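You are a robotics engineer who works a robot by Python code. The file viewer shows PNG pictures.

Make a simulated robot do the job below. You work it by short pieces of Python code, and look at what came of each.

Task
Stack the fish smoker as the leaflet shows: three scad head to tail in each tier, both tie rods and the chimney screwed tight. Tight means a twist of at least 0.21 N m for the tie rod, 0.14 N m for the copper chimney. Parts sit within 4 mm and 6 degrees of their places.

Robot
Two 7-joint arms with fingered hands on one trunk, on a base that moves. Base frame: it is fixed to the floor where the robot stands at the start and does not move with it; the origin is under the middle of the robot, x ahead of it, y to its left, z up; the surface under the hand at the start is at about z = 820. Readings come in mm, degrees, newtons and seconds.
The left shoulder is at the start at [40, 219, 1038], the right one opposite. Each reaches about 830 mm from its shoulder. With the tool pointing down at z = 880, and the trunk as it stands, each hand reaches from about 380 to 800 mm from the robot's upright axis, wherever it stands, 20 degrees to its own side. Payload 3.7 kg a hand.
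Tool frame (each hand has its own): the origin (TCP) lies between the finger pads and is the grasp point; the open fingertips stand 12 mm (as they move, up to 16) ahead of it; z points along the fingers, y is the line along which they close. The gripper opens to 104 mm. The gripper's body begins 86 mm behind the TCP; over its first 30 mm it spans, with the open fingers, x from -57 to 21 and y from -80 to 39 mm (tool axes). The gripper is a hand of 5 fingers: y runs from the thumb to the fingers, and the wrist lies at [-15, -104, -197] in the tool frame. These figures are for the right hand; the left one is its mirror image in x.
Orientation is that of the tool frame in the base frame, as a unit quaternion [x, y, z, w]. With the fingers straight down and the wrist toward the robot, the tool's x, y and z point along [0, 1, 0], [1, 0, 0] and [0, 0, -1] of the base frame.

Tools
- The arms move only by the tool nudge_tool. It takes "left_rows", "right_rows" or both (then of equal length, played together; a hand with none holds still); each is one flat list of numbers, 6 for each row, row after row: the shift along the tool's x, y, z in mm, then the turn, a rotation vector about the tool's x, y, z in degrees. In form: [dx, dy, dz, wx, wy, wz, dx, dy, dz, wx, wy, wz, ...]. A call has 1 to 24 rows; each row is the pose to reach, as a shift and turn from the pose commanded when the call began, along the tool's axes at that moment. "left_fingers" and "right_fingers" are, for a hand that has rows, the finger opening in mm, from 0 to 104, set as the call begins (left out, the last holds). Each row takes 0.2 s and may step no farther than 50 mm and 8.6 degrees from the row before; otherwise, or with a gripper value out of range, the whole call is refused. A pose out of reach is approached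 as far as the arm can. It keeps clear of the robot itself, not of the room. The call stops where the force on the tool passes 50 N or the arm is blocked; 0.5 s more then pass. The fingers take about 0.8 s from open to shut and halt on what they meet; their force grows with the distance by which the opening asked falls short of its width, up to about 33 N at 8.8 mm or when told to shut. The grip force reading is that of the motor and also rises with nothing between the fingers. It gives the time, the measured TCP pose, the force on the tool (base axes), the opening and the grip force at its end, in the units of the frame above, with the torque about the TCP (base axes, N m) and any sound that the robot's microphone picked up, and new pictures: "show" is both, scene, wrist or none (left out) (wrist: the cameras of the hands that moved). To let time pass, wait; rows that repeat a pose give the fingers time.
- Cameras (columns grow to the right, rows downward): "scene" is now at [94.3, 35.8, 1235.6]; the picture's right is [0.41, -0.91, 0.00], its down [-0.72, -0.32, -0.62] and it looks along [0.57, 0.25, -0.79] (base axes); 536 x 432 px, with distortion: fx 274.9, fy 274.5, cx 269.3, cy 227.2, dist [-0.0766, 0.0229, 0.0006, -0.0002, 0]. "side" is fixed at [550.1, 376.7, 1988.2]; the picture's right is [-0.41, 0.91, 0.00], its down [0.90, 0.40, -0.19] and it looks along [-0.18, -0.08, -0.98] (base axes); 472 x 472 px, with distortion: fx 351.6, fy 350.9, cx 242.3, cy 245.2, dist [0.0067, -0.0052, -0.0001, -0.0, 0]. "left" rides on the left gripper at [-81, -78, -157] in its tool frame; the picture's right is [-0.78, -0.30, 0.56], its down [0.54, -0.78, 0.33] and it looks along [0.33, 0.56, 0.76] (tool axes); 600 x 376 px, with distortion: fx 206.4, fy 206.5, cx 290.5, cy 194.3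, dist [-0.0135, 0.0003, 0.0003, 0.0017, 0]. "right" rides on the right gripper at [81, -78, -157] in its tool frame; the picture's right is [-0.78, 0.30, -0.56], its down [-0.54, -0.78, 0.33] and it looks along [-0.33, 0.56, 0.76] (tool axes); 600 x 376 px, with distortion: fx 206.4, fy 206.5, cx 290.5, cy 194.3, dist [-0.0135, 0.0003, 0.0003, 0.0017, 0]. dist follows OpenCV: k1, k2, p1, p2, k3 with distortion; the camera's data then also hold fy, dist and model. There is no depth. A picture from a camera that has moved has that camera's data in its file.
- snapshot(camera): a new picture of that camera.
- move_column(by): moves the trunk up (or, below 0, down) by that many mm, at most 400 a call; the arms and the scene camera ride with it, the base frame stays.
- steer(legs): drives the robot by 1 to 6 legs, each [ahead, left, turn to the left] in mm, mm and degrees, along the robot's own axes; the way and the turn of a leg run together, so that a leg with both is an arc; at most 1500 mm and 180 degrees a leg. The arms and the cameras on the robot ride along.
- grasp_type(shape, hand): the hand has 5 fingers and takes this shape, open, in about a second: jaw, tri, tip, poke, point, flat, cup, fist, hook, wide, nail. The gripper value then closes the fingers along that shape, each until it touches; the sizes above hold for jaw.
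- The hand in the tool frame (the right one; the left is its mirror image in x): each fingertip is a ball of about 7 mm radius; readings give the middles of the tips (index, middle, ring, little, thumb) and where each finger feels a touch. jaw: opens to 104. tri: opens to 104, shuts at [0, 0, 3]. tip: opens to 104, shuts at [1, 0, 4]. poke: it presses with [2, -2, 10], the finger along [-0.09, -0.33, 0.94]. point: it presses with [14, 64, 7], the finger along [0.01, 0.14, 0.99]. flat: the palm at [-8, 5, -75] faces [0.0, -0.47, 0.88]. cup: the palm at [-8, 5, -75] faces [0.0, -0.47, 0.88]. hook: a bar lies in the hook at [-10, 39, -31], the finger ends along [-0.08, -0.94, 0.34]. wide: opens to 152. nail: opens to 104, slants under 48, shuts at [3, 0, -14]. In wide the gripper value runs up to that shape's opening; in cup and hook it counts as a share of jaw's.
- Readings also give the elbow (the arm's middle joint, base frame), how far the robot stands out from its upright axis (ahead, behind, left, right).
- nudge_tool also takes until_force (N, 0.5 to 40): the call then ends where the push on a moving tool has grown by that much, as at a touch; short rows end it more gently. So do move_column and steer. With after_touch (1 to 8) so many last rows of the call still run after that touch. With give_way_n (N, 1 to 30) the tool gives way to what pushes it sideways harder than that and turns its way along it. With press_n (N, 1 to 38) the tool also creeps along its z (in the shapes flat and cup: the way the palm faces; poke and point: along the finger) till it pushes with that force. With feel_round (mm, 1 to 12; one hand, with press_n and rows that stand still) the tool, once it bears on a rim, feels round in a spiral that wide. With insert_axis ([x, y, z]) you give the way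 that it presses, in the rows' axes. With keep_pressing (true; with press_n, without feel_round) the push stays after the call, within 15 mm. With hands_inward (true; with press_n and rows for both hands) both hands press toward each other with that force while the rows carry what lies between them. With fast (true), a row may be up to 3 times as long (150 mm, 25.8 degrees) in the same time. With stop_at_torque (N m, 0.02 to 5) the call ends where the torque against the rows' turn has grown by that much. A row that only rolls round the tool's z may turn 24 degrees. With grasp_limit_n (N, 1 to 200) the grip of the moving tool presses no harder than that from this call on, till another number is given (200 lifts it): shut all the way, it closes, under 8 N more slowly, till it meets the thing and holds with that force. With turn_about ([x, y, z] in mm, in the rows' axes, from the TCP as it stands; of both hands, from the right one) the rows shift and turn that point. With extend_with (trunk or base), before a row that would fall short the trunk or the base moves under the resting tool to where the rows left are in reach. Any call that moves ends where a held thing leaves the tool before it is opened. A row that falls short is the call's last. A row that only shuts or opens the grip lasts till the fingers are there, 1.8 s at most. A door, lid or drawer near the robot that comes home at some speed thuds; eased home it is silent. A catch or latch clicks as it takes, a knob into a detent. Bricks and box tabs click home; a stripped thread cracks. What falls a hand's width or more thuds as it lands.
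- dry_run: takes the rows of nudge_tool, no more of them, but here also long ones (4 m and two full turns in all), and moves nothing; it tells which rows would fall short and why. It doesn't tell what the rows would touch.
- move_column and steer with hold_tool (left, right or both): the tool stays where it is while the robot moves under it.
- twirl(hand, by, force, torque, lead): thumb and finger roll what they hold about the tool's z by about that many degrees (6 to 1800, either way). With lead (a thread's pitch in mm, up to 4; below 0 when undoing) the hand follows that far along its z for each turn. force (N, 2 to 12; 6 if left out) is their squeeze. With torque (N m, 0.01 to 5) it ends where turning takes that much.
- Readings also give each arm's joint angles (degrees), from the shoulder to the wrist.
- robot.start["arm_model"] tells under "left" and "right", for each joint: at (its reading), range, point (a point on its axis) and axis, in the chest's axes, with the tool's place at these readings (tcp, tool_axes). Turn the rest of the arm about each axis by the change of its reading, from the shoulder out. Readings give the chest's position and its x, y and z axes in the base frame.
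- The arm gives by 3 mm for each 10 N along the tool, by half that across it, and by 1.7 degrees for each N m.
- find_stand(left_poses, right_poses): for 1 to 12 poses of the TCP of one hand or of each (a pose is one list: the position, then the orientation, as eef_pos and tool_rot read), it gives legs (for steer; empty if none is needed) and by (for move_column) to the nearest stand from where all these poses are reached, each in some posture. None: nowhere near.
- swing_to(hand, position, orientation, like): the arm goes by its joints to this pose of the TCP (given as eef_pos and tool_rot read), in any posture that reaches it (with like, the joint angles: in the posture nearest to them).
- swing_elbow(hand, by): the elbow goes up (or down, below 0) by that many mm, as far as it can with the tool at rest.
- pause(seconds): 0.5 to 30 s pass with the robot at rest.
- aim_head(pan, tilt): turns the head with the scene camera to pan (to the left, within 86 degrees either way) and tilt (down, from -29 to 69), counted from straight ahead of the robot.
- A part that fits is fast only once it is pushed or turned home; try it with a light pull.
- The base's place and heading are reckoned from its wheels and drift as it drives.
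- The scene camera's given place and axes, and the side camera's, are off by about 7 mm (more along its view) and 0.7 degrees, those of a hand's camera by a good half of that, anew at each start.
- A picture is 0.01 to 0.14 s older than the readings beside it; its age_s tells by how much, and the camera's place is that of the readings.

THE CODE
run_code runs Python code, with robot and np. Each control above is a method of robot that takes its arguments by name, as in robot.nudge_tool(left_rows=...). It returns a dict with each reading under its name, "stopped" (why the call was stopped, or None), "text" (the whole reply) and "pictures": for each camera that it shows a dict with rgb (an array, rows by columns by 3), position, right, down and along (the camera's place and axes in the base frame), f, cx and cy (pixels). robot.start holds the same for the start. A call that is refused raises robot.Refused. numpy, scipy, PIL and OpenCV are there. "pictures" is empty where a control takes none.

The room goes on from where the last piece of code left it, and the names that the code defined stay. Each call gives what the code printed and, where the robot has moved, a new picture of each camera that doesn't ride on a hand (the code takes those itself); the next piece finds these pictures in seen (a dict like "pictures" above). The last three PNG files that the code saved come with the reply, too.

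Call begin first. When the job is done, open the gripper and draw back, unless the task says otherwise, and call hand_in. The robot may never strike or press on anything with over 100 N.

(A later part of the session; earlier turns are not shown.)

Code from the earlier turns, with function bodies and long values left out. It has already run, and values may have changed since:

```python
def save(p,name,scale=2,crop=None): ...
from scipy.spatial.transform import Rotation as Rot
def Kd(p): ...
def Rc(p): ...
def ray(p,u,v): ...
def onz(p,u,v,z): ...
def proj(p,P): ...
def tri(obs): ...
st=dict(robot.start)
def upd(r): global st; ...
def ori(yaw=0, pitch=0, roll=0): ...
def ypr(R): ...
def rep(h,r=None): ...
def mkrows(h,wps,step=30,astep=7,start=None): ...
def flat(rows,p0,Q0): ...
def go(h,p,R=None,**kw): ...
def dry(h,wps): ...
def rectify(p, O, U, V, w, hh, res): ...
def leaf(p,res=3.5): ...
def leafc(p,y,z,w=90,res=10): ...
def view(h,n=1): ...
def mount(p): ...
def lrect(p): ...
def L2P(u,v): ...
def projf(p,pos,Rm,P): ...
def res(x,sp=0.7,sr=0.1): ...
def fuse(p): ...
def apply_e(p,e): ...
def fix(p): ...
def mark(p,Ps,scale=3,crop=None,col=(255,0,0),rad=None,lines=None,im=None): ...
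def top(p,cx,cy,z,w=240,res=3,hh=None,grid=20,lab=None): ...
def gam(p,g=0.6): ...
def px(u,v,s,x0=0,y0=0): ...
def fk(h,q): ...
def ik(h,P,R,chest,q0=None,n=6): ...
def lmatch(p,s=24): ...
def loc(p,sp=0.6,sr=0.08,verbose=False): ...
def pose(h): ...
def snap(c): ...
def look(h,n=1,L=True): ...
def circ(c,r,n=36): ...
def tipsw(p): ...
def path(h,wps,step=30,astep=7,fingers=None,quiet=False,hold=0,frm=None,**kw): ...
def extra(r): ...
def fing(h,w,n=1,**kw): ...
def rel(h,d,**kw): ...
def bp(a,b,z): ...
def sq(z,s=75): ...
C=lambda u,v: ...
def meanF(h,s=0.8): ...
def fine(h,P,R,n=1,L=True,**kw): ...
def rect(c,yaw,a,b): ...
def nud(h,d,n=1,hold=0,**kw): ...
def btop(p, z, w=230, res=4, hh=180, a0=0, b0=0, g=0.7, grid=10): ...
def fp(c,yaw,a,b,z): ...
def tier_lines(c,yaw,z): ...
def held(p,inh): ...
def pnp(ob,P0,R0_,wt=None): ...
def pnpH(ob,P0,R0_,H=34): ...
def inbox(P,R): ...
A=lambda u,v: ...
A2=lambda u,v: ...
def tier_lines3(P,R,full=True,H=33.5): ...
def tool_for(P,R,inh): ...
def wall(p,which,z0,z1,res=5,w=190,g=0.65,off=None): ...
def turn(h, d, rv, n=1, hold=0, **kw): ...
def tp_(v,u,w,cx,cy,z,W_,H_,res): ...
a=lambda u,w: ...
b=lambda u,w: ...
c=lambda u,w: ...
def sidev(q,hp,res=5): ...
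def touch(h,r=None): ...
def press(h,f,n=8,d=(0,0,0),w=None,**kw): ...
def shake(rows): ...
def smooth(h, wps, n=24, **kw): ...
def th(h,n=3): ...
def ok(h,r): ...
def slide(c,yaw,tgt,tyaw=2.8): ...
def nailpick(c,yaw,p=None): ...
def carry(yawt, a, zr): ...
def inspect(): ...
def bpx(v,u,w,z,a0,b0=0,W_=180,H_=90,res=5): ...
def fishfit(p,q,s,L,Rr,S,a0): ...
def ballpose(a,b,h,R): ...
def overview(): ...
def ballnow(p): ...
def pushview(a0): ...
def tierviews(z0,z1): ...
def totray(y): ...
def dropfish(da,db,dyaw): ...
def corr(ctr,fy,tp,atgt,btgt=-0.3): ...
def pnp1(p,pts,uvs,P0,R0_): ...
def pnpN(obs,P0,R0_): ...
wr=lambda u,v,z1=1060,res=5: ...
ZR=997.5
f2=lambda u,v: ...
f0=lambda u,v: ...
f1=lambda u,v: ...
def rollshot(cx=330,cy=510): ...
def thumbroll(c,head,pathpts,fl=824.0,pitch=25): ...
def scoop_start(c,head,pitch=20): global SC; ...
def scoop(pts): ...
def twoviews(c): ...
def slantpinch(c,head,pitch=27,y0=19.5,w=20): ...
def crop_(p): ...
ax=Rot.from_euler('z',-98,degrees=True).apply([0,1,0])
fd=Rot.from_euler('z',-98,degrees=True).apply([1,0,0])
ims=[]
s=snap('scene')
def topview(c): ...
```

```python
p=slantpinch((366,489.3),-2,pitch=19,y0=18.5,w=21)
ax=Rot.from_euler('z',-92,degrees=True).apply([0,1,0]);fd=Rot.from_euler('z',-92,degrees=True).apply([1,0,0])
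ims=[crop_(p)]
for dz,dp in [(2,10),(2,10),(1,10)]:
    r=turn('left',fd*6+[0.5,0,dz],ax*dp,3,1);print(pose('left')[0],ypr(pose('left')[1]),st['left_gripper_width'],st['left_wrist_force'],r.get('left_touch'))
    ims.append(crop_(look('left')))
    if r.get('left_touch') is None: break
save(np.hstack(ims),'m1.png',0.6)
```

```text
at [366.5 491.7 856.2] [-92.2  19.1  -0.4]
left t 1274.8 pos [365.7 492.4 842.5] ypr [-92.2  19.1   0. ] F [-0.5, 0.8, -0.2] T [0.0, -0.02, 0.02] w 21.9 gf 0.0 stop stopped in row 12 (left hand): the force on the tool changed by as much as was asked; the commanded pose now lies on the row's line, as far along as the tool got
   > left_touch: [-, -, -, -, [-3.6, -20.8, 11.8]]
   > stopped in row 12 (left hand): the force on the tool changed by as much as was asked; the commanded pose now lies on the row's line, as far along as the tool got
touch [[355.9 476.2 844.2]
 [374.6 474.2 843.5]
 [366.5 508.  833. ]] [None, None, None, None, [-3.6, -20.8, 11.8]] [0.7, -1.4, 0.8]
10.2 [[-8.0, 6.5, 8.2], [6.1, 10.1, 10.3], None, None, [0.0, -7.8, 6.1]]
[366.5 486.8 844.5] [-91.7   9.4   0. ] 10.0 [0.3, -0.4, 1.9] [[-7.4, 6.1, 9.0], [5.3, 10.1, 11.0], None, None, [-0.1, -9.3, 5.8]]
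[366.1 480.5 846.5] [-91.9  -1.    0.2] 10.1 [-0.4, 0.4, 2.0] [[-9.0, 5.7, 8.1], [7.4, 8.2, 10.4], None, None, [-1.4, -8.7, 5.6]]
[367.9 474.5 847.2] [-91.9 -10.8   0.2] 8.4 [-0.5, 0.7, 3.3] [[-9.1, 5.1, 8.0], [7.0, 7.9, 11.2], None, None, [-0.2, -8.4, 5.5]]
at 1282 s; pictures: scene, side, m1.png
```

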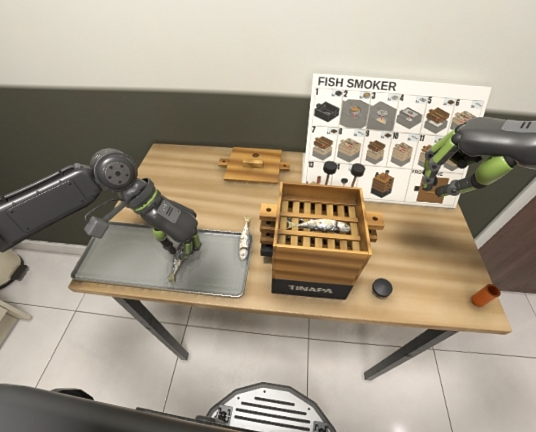

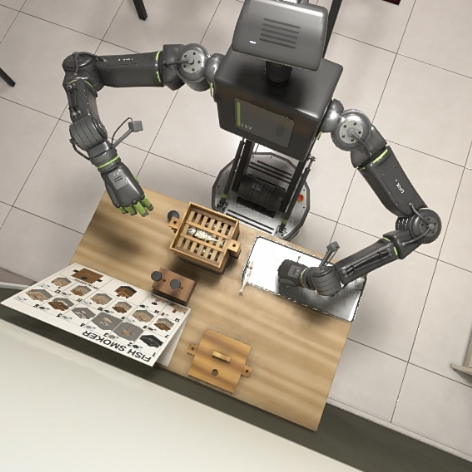

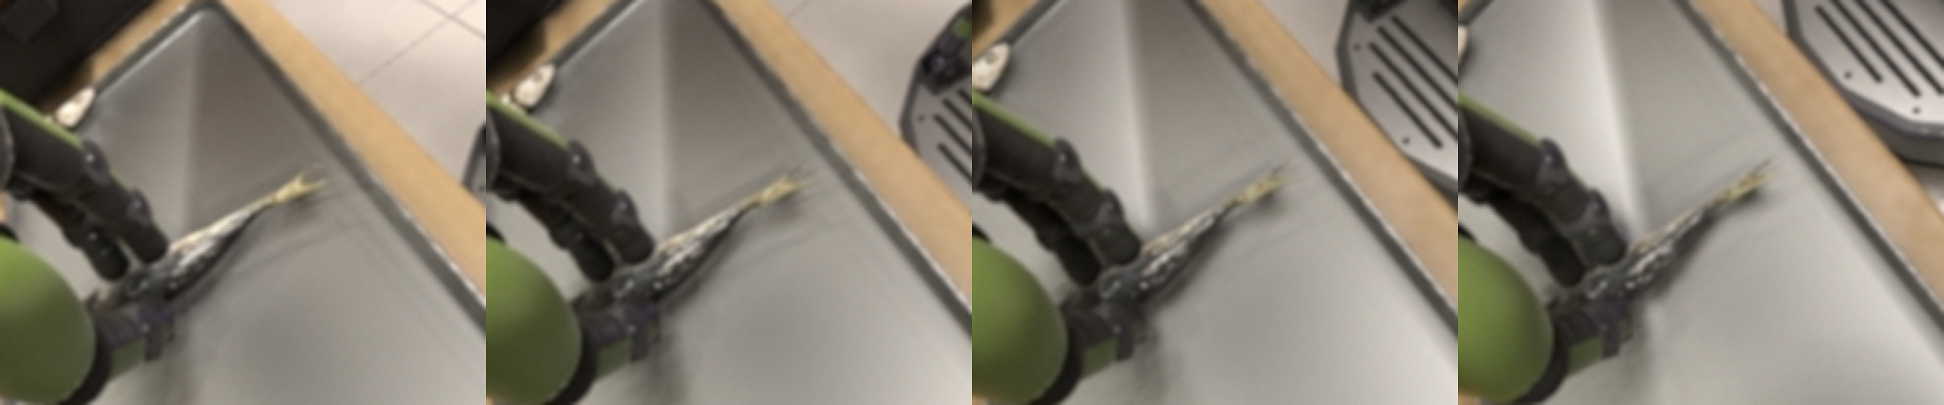

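```python
ims=[];dz=0.3
for i in range(4):
    r=turn('left',fd*6+[0.3,0,dz],ax*9,3,1);F=st['left_wrist_force'][2];print(pose('left')[0],ypr(pose('left')[1]),st['left_gripper_width'],st['left_wrist_force'],r.get('left_touch'))
    ims.append(crop_(look('left')))
    dz=float(np.clip((F-3.5)*0.4,-1,1.5))
    if r.get('left_touch') is None or F>10: break
save(np.hstack(ims),'m1.png',0.6)
s=snap('scene');save(s,'m2.png',6,crop=(120,200,260,310))
```

```text
[367.7 469.2 847.7] [-91.9 -20.2   0.1] 9.1 [-0.5, 0.2, 3.9] [[-9.3, 5.9, 7.3], [8.9, 6.9, 10.8], None, None, [0.6, -8.2, 6.2]]
[367.4 462.  849. ] [-92.  -29.1   0.1] 9.5 [0.0, 0.3, 1.8] [[-9.2, 5.0, 6.9], [10.4, 4.8, 5.9], None, None, [0.2, -7.9, 7.2]]
[367.5 455.1 848.2] [-92.1 -38.1   0.1] 9.5 [-0.2, -0.2, 2.5] [[-8.7, 4.6, 7.9], [9.5, 5.2, 7.5], None, None, [0.0, -8.4, 6.3]]
   > stopped in row 4 (left hand): the held thing left the tool; the commanded pose is now the measured one
[367.5 450.3 847.7] [-92.  -46.9   0.1] 0.0 [-0.2, -0.4, -0.5] None
at 1288 s; pictures: scene, side, m1.png, m2.png
```

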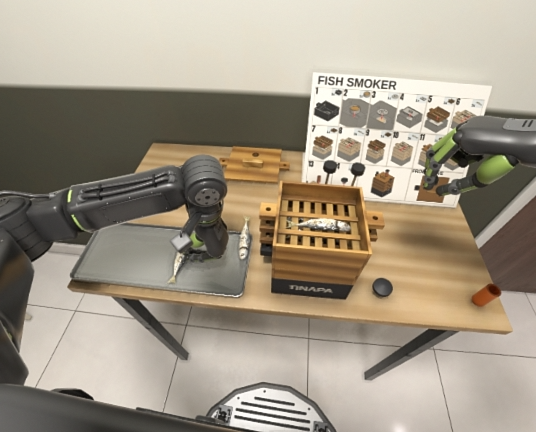

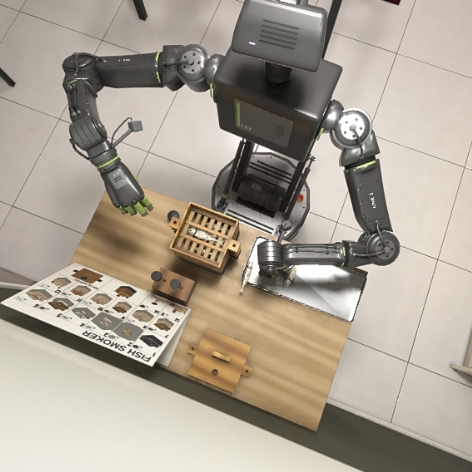

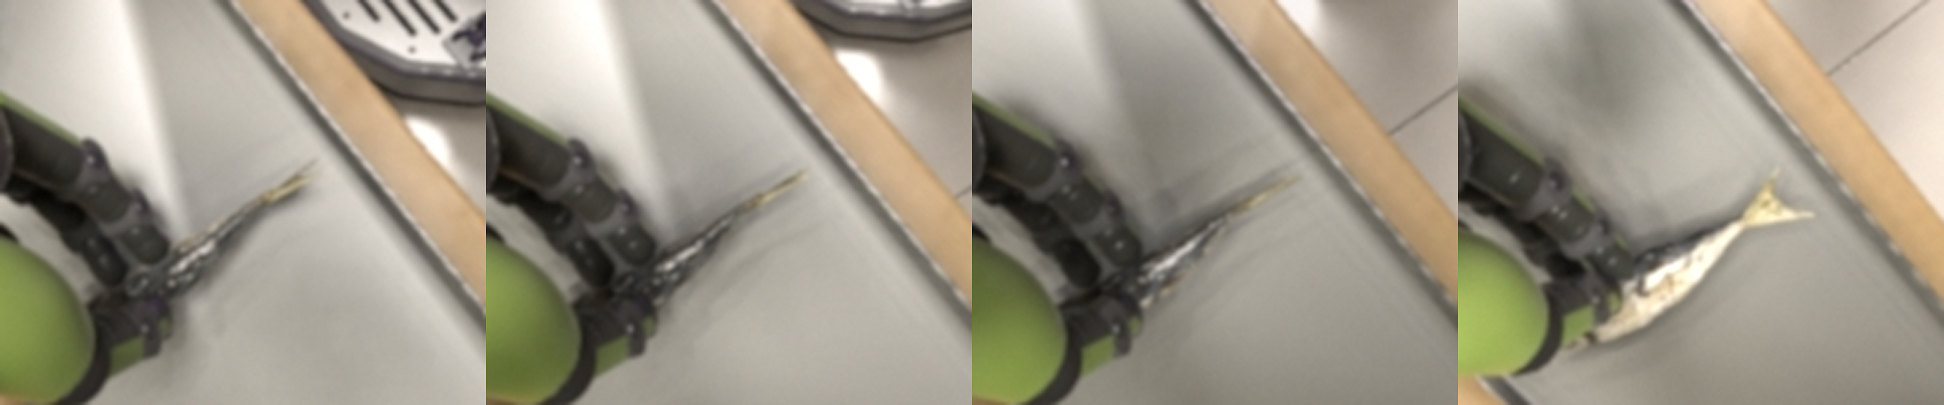

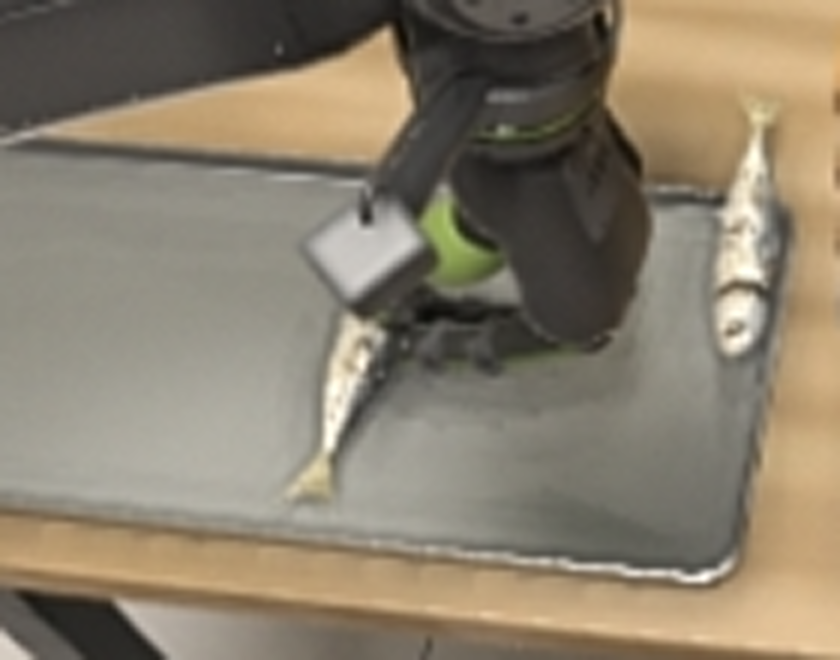

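```python
nud('left',[0,0,35],4,0)
go('left',[385,480,890],ori(-90,-20),quiet=True)
upd(robot.grasp_type(shape='nail',hand='left'));upd(robot.nudge_tool(left_rows=[0.]*12,left_fingers=38))
p=topview((368,465))
```

```text
at 1295 s; pictures: scene, side, m2.png
```

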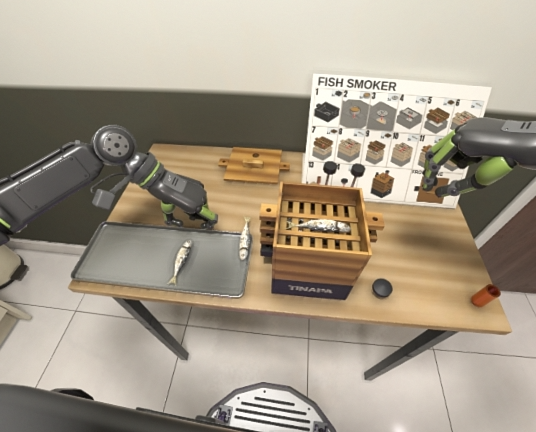

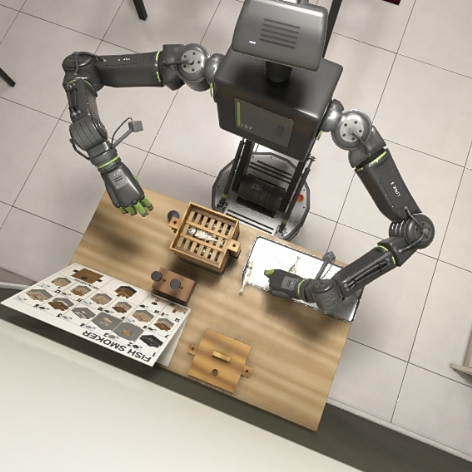

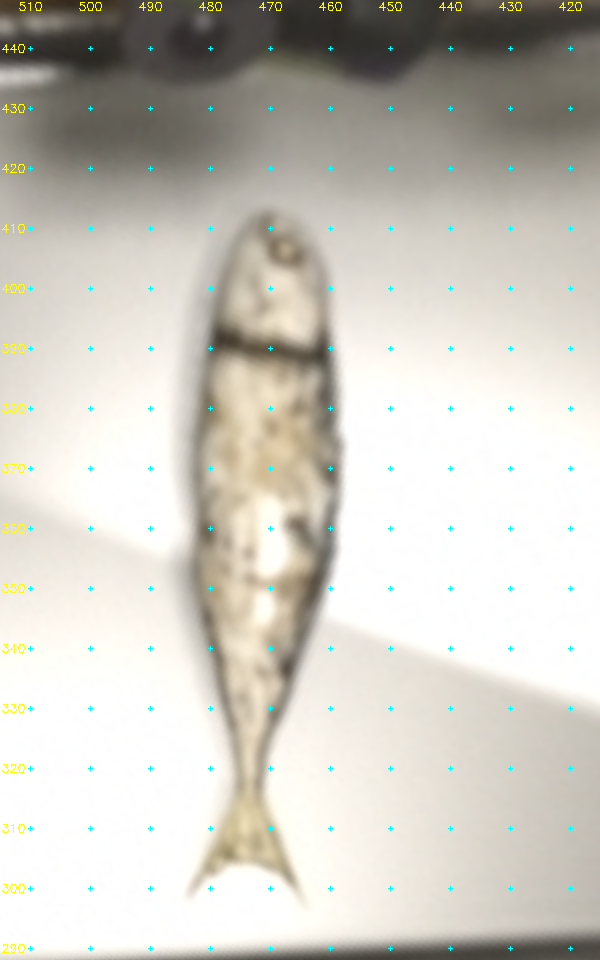

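```python
pg=nailpick((367.3,470.1),-2.0,p)
if pg is not None:
    if carry(2.8,42,ZR):
        p,q=inspect()
```

```text
at [369.8 468.7 826.5] [-92.1   0.1   0.3]
press [370.  467.6 817. ] [0.0, -1.1, 3.9] 38.5 0.1 [[-5.4, 21.9, -5.8], None, None, None, None] None
press [371.  469.2 817.1] [-0.4, 1.0, 3.2] 18.3 4.8 [[-4.4, 10.9, -10.7], None, None, None, [-2.3, -13.3, -13.8]] None
1308.1 [370.6 468.4 831.8] 17.9 4.8 [[-3.0, 10.6, -11.8], None, None, None, [-1.7, -13.6, -13.3]] None
1309.1 [[-2.7, 11.0, -11.8], [-1.3, -12.9, -14.0]] 17.9 4.3 [[-3.0, 16.5, -12.7], [-1.9, -19.4, -13.6]]
left t 1314.3 pos [411.5 429.8 857. ] ypr [ 2.9 -0.   0. ] F [-0.1, 0.2, -0.6] T [-0.03, 0.0, -0.02] w 17.9 gf 4.4 stop None
   > left_touch: [[-2.6, 11.4, -12.1], -, -, -, [-2.4, -12.8, -12.9]]
left t 1319.6 pos [ 423.4  408.4 1011.9] ypr [ 2.8 -0.1  0.1] F [-0.1, -0.9, -0.4] T [-0.01, 0.01, -0.02] w 18.4 gf 5.3 stop None
   > left_touch: [[-2.9, 12.4, -12.6], -, -, -, [-2.0, -12.8, -13.7]]
left t 1329.0 pos [ 431.9  200.1 1010.3] ypr [ 2.8 -0.1  0.2] F [-0.2, -0.4, 0.4] T [0.01, -0.02, -0.01] w 18.7 gf 5.1 stop None
   > left_touch: [[-3.2, 11.1, -12.3], -, -, -, [-0.9, -12.8, -14.2]]
(array([  42.8,   15.1, 1011. ]), array([0.1, 0. , 0.1])) [-0.1  0.8  0.6 -0.1 -0.   0.1]
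at 1330 s; pictures: scene, side, m2.png
```

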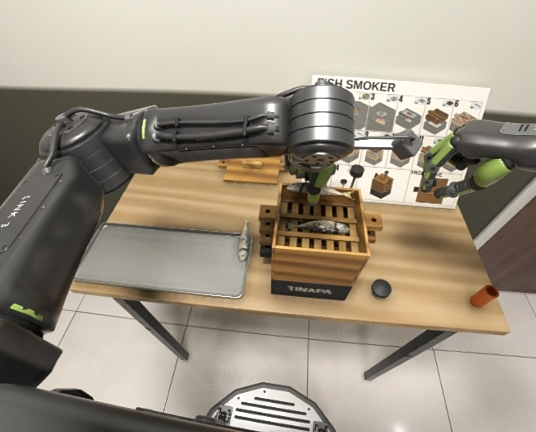

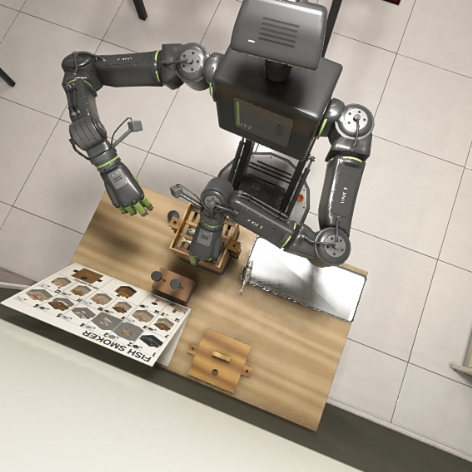

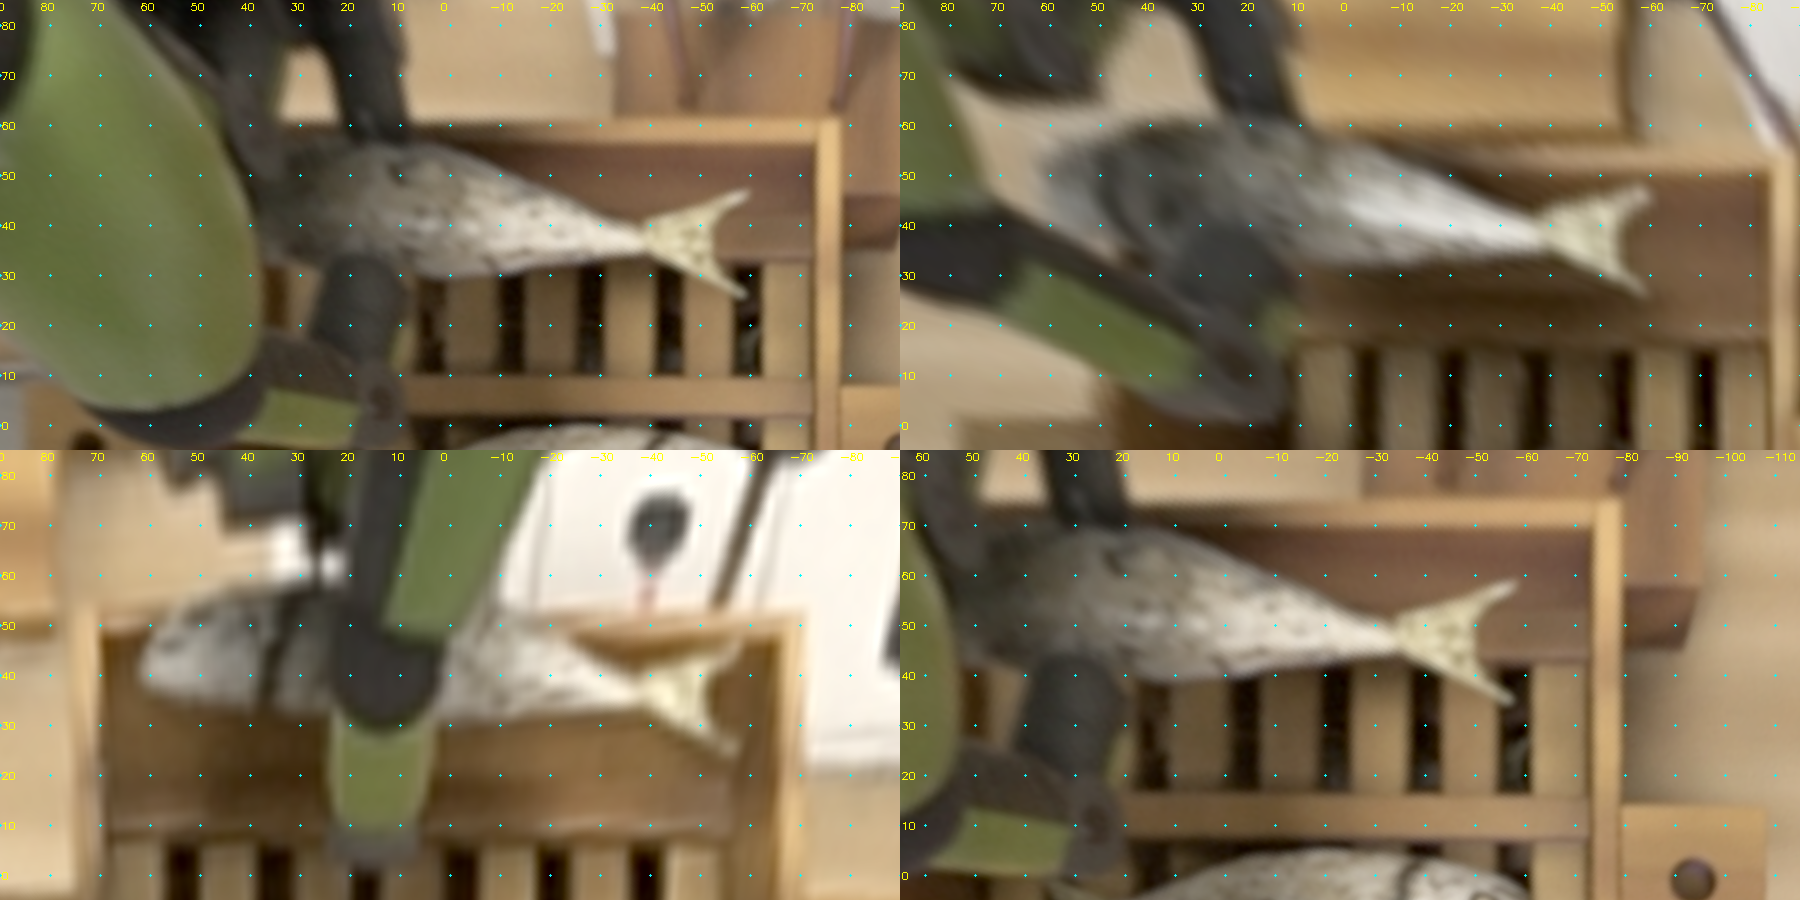

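```python
s=loc(fix(snap('scene')),3,0.3)
ctr,fy=fishfit(p,q,s,(643,242),(1540,237),(638,696),40)
c_=corr(ctr,fy,p['tp'],41.7,-0.5);print(c_)
p=dropfish(*c_)
```

```text
1331.0 [[-3.0, 11.0, -11.8], [-1.0, -12.8, -14.5]] 18.3 4.9 [[-3.8, 16.6, -13.4], [-2.3, -17.3, -14.6]]
ped [  37.1  -38.1 1018.5] [0.4 0.8 0.6] grip [  42.    13.1 1024.2] len 51.41532334051611 yaw -5.4472736808808 centre [  40.9    1.7 1022.9]
(np.float64(2.8384946573617427), np.float64(-2.13491310153036), np.float64(3.1472736808808))
   > stopped in row 10 (left hand): the force on the tool changed by as much as was asked; the commanded pose now lies on the row's line, as far along as the tool go
[[-2.6, 11.9, -12.2], None, None, None, [-1.6, -13.6, -14.0]]
(array([ 45.4,  12.8, 992.7]), array([ 93.2,  -0.2, 180. ]))
None [0.3, 0.4, -0.1] 33.1 None
left t 1340.9 pos [ 408.4  244.  1048. ] ypr [ 2.9 -0.2  0. ] F [0.2, -0.3, -0.4] T [-0.02, 0.01, 0.0] w 33.1 gf 0.1 stop None
at 1342 s; pictures: scene, side, m2.png
```

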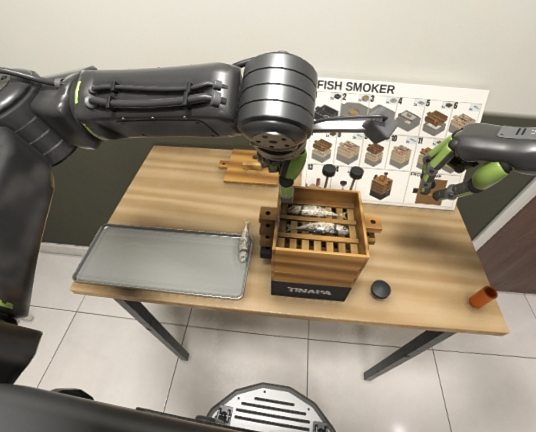

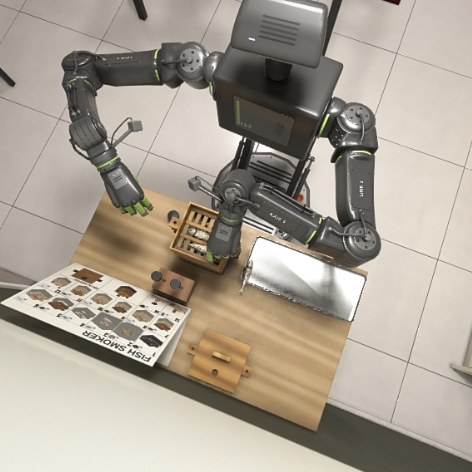

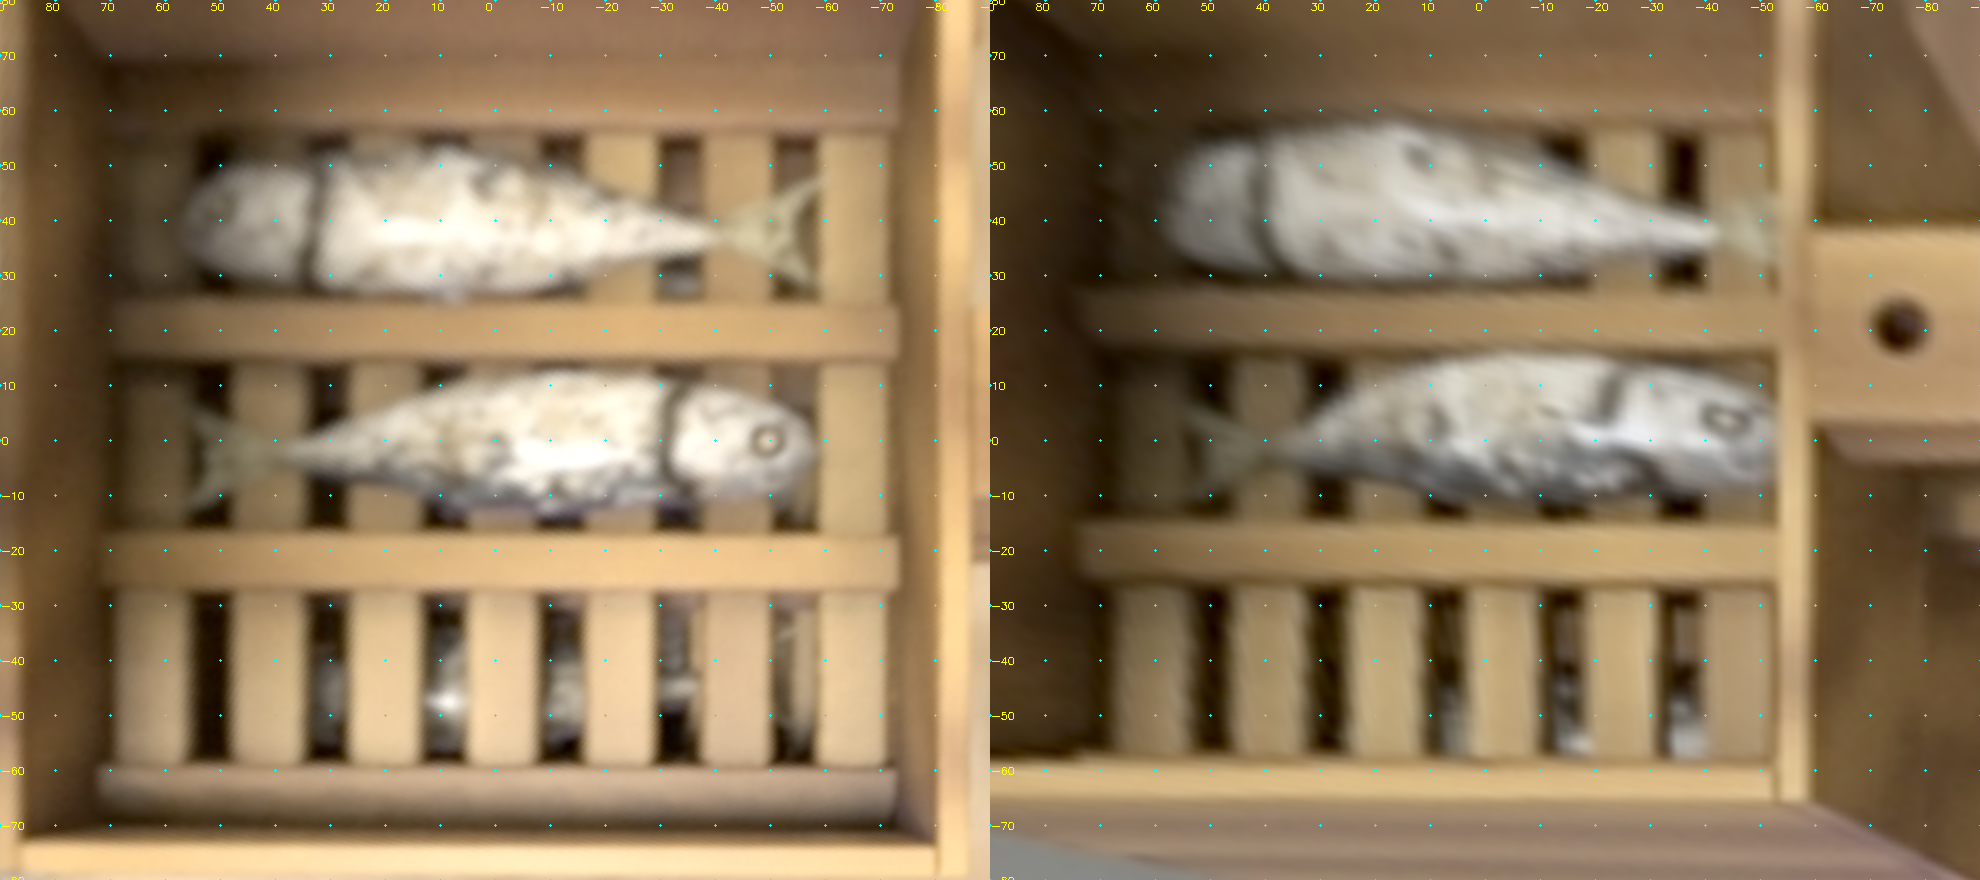

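```python
path('left',[([410,420,ZR+40],ori(-45,0)),([440,400,900],ori(-84,8))],step=25,astep=6,hold=1)
upd(robot.grasp_type(shape='tri',hand='left'));upd(robot.nudge_tool(left_rows=[0.]*6,left_fingers=29))
Rg=ori(-84,8)
go('left',[427,355,866],Rg,quiet=True,step=12,hold=1)
p=fine('left',[427,338,860],Rg,step=4,until_force=2.5);print(tipsw(p))
s=snap('scene');save(s,'m1.png',5,crop=(170,160,320,300))
save(top(p,425,340,838,120,6,hh=160,grid=10),'m2.png',1)
r=dry('left',[([370,420,845],ori(-84,3)),([365,500,843],ori(0,2)),([372,560,843],ori(90,2))])
```

```text
left t 1345.6 pos [439.5 400.6 900.4] ypr [-83.9   7.9   0. ] F [0.0, 0.7, 0.7] T [-0.01, -0.05, -0.01] w 33.1 gf 0.1 stop None
at [426.9 337.9 859.9] [-83.9   7.9   0.1]
[[419.7 314.7 859.3]
 [437.8 317.2 859.2]
 [449.3 355.2 915. ]
 [462.  358.  920.5]
 [424.4 359.9 854.2]]
every row is in reach
left fingertips at the last pose, as now bent (base frame): [[383.0, 576.0, 840.0], [365.0, 575.0, 840.0], [348.0, 545.0, 899.0], [336.0, 544.0, 905.0], [373.0, 532.0, 840.0]]
at 1353 s; pictures: scene, side, m1.png, m2.png
```

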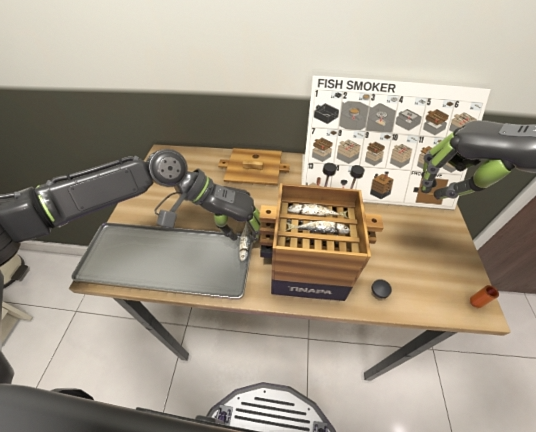

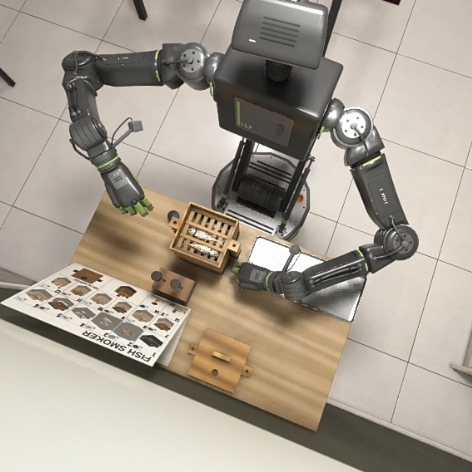

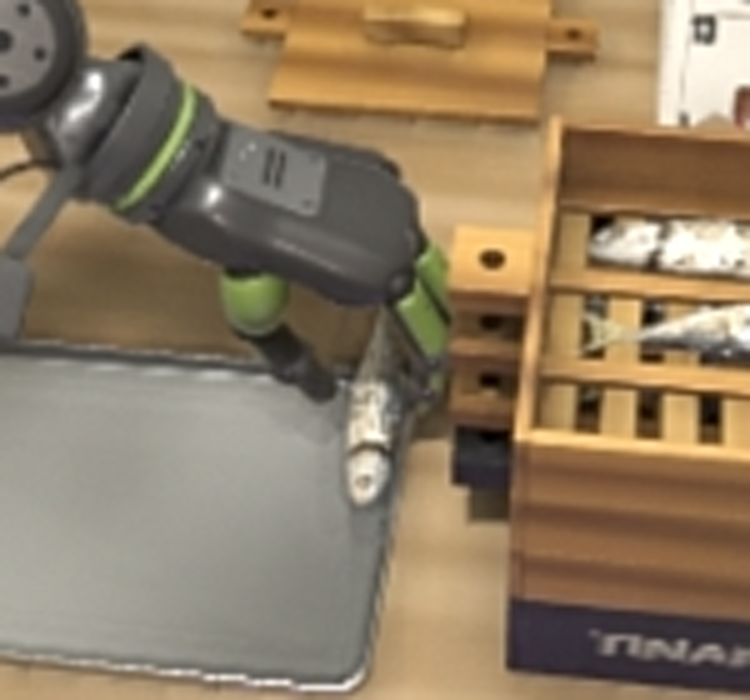

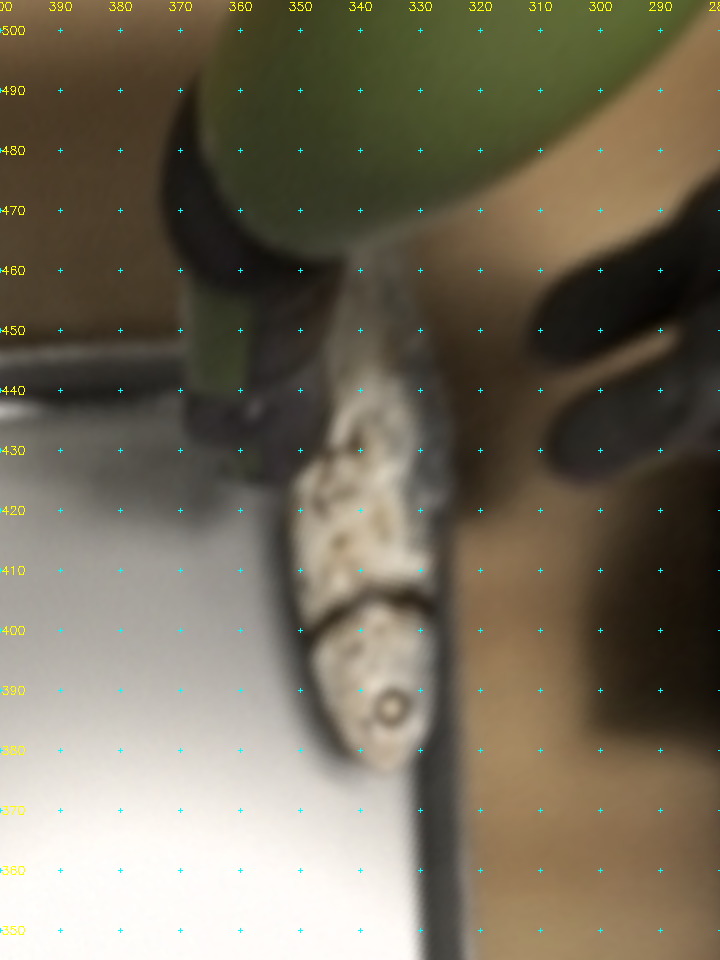

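```python
r=nud('left',[0,-0.8,-20.5],8,0,until_force=1.5);rep('left');print(r.get('left_touch'))
nud('left',[0,0,0.8]);r=upd(robot.nudge_tool(left_rows=[0.]*18,left_fingers=0,grasp_limit_n=4));print(st['left_gripper_width'],r.get('left_touch'))
ims=[crop_(look('left'))]
if r.get('left_touch') is not None and st['left_gripper_width']>10:
    r=turn('left',[-8,45,1.5],[0,0,0],8,0,until_force=4);print(st['left_gripper_width'],r.get('left_touch'));ims.append(crop_(look('left')))
    if not r['stopped']:
        r=turn('left',[-50,40,0],[0,0,0],10,1,until_force=4);print(st['left_gripper_width'],r.get('left_touch'),pose('left')[0]);ims.append(crop_(look('left')))
save(np.hstack(ims),'m1.png',0.7)
```

```text
> stopped in row 8 (left hand): the force on the tool changed by as much as was asked; the commanded pose now lies on the row's line, as far along as the tool got
left t 1355.0 pos [428.6 336.6 839.1] ypr [-84.    7.9   0.2] F [-0.5, -0.3, -0.4] T [0.0, -0.03, 0.0] w 30.1 gf 0.0 stop stopped in row 8 (left hand): the force on the tool changed by as much as was asked; the commanded pose now lies on the row's line, as far along as the tool got
[None, None, None, None, [-4.2, -25.0, 12.2]]
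17.6 [[-7.9, 11.5, 6.7], [9.7, 14.5, 9.3], None, None, [-0.1, -9.7, 5.7]]
17.5 [[-9.1, 10.3, 7.0], [9.2, 10.6, 6.7], None, None, [-0.2, -9.2, 6.7]]
18.2 [[-9.8, 11.5, 7.5], [7.6, 12.0, 8.4], None, None, [1.2, -8.9, 5.1]] [369.7 423.1 843.3]
at 1364 s; pictures: scene, side, m1.png
```

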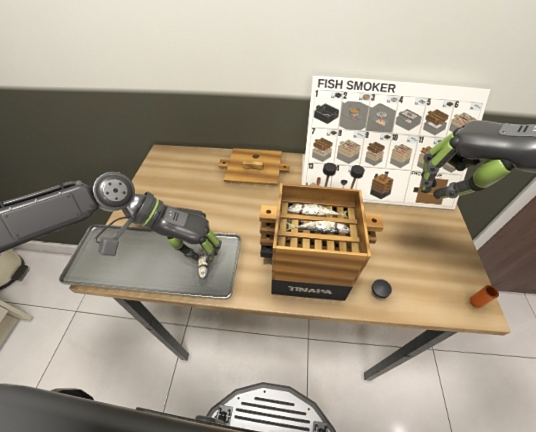

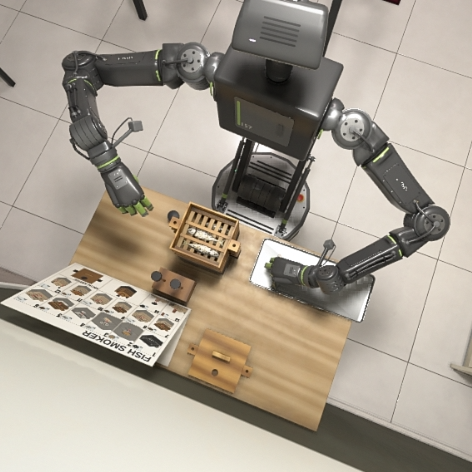

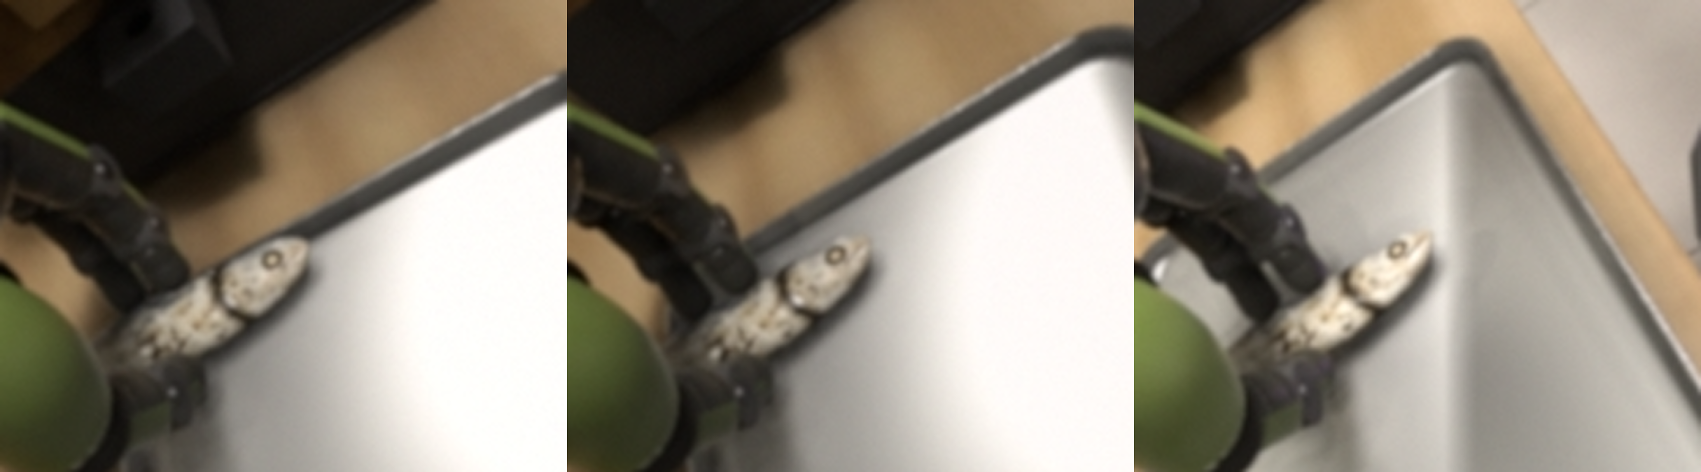

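```python
print(meanF('left'))
r=nud('left',[0,0,2.0],1,2);print(r.get('left_touch'),meanF('left'))
p=look('left');s=loc(fix(snap('scene')),3,0.3)
save(top(s,370,520,830,480,3,hh=240,grid=20),'m2.png',1)
save(top(p,350,380,830,160,5,hh=160,grid=10),'m1.png',1)
```

```text
[ 0.5 -0.6  2.8]
[[-8.3, 11.1, 8.3], [6.2, 12.0, 9.6], None, None, [1.8, -9.3, 6.2]] [ 0.2 -0.1  1.6]
at 1367 s; pictures: scene, side, m2.png, m1.png
```

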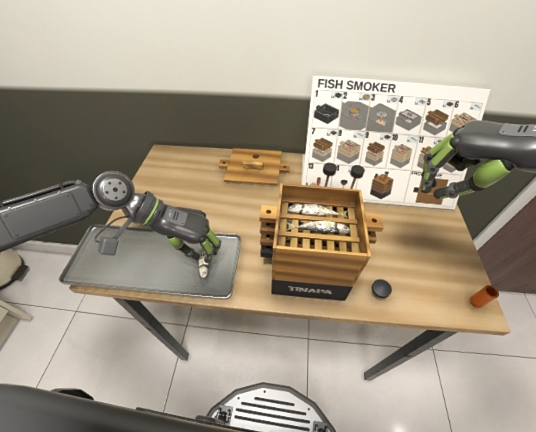

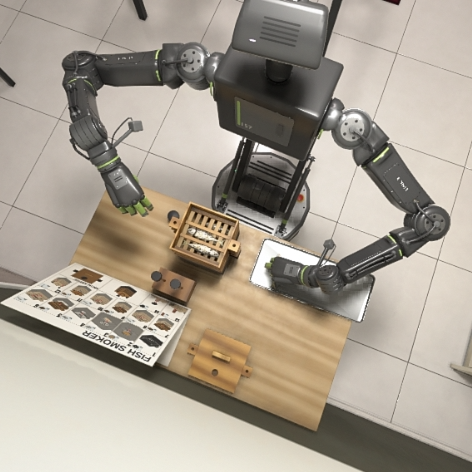

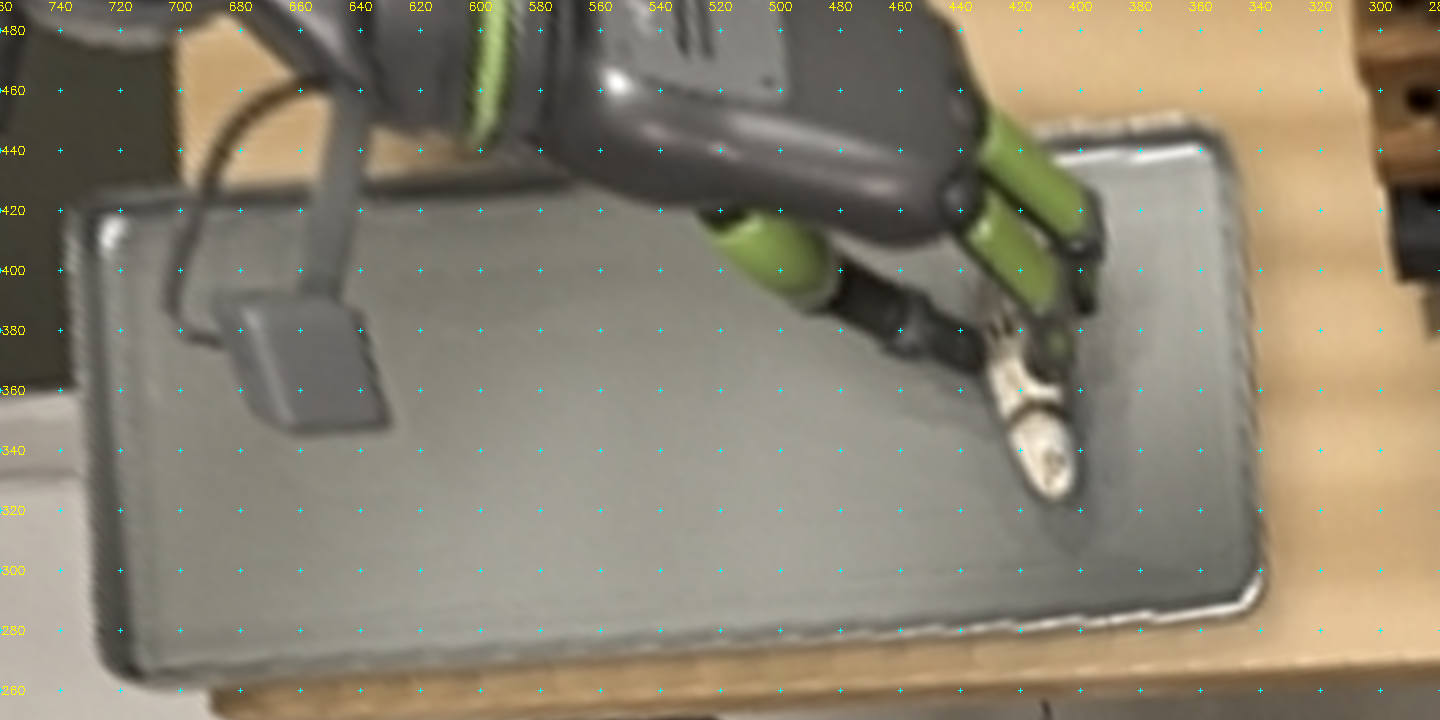

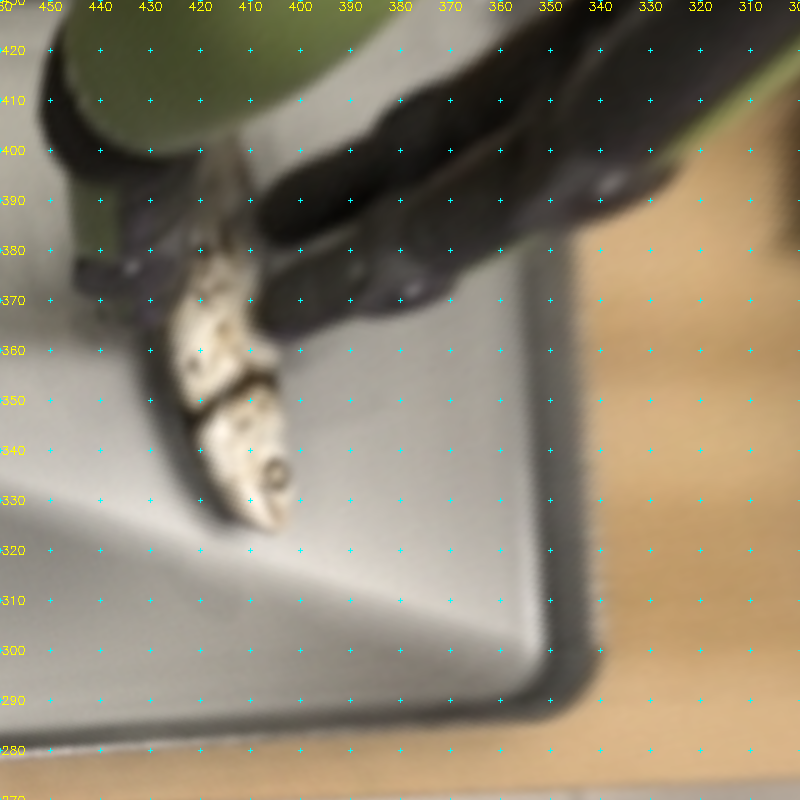

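```python
upd(robot.nudge_tool(left_rows=[0.]*18,left_fingers=34))
nud('left',[0,0,35],3,1)
go('left',[410,420,885],ori(-87,0),quiet=True,hold=1)
p=look('left');save(top(p,370,400,830,170,5,hh=190,grid=10),'m2.png',1)
```

```text
at 1371 s; pictures: scene, side, m2.png
```

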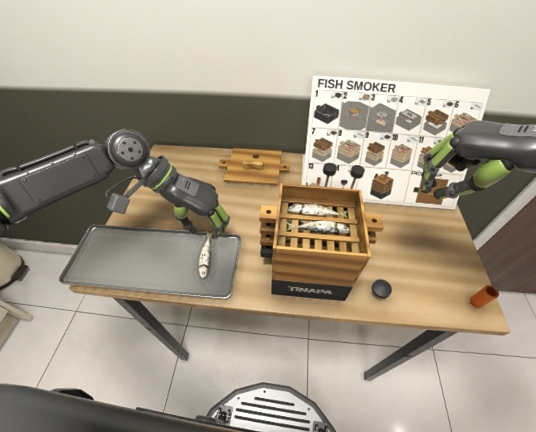

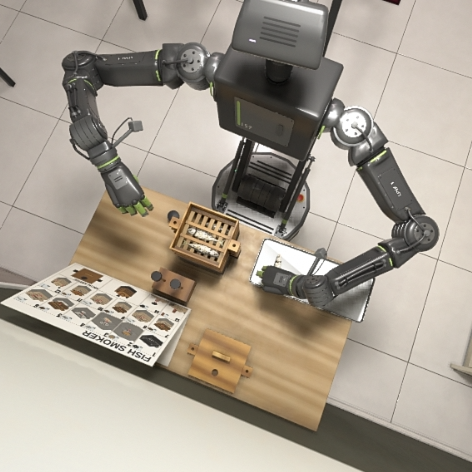

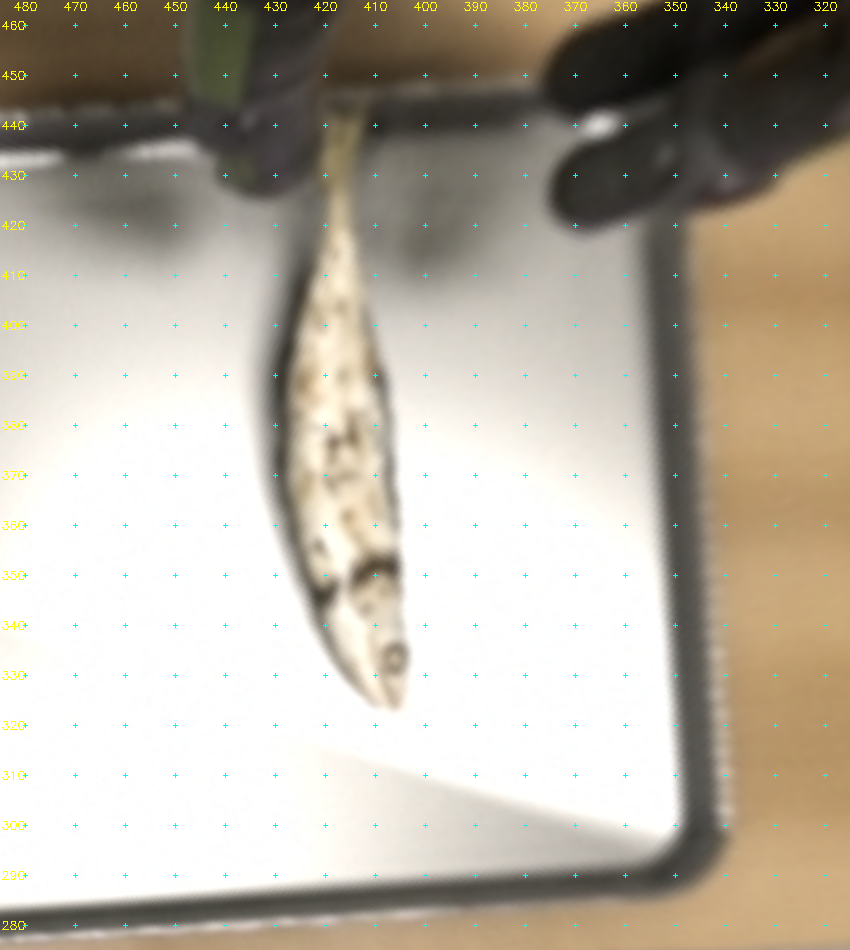

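```python
Rk=ori(-85,0)
upd(robot.nudge_tool(left_rows=[0.]*6,left_fingers=32))
go('left',[372,418,862],Rk,frm=p,quiet=True,hold=1)
p=fine('left',[372,417.5,853],Rk)
r=nud('left',[0,0,-17],7,0,until_force=1.5);rep('left');print(r.get('left_touch'))
nud('left',[0,0,1.5])
r=turn('left',[-6,105,0],[0,0,0],20,1,until_force=2.5);rep('left')
nud('left',[0,-3,0],1,0);nud('left',[0,0,35],3,0)
p=topview((368,520))
```

```text
at [373.  417.  852.7] [-85.1  -0.2  -0. ]
left t 1376.2 pos [371.7 417.9 835.8] ypr [-85.2  -0.1  -0.1] F [-1.0, 0.0, 0.4] T [-0.03, 0.01, 0.02] w 33.7 gf 0.0 stop None
None
left t 1381.8 pos [367.  521.6 836.2] ypr [-85.2  -0.1  -0.1] F [-1.1, 0.3, -0.3] T [0.01, 0.02, 0.02] w 33.7 gf 0.0 stop None
at 1385 s; pictures: scene, side, m2.png
```

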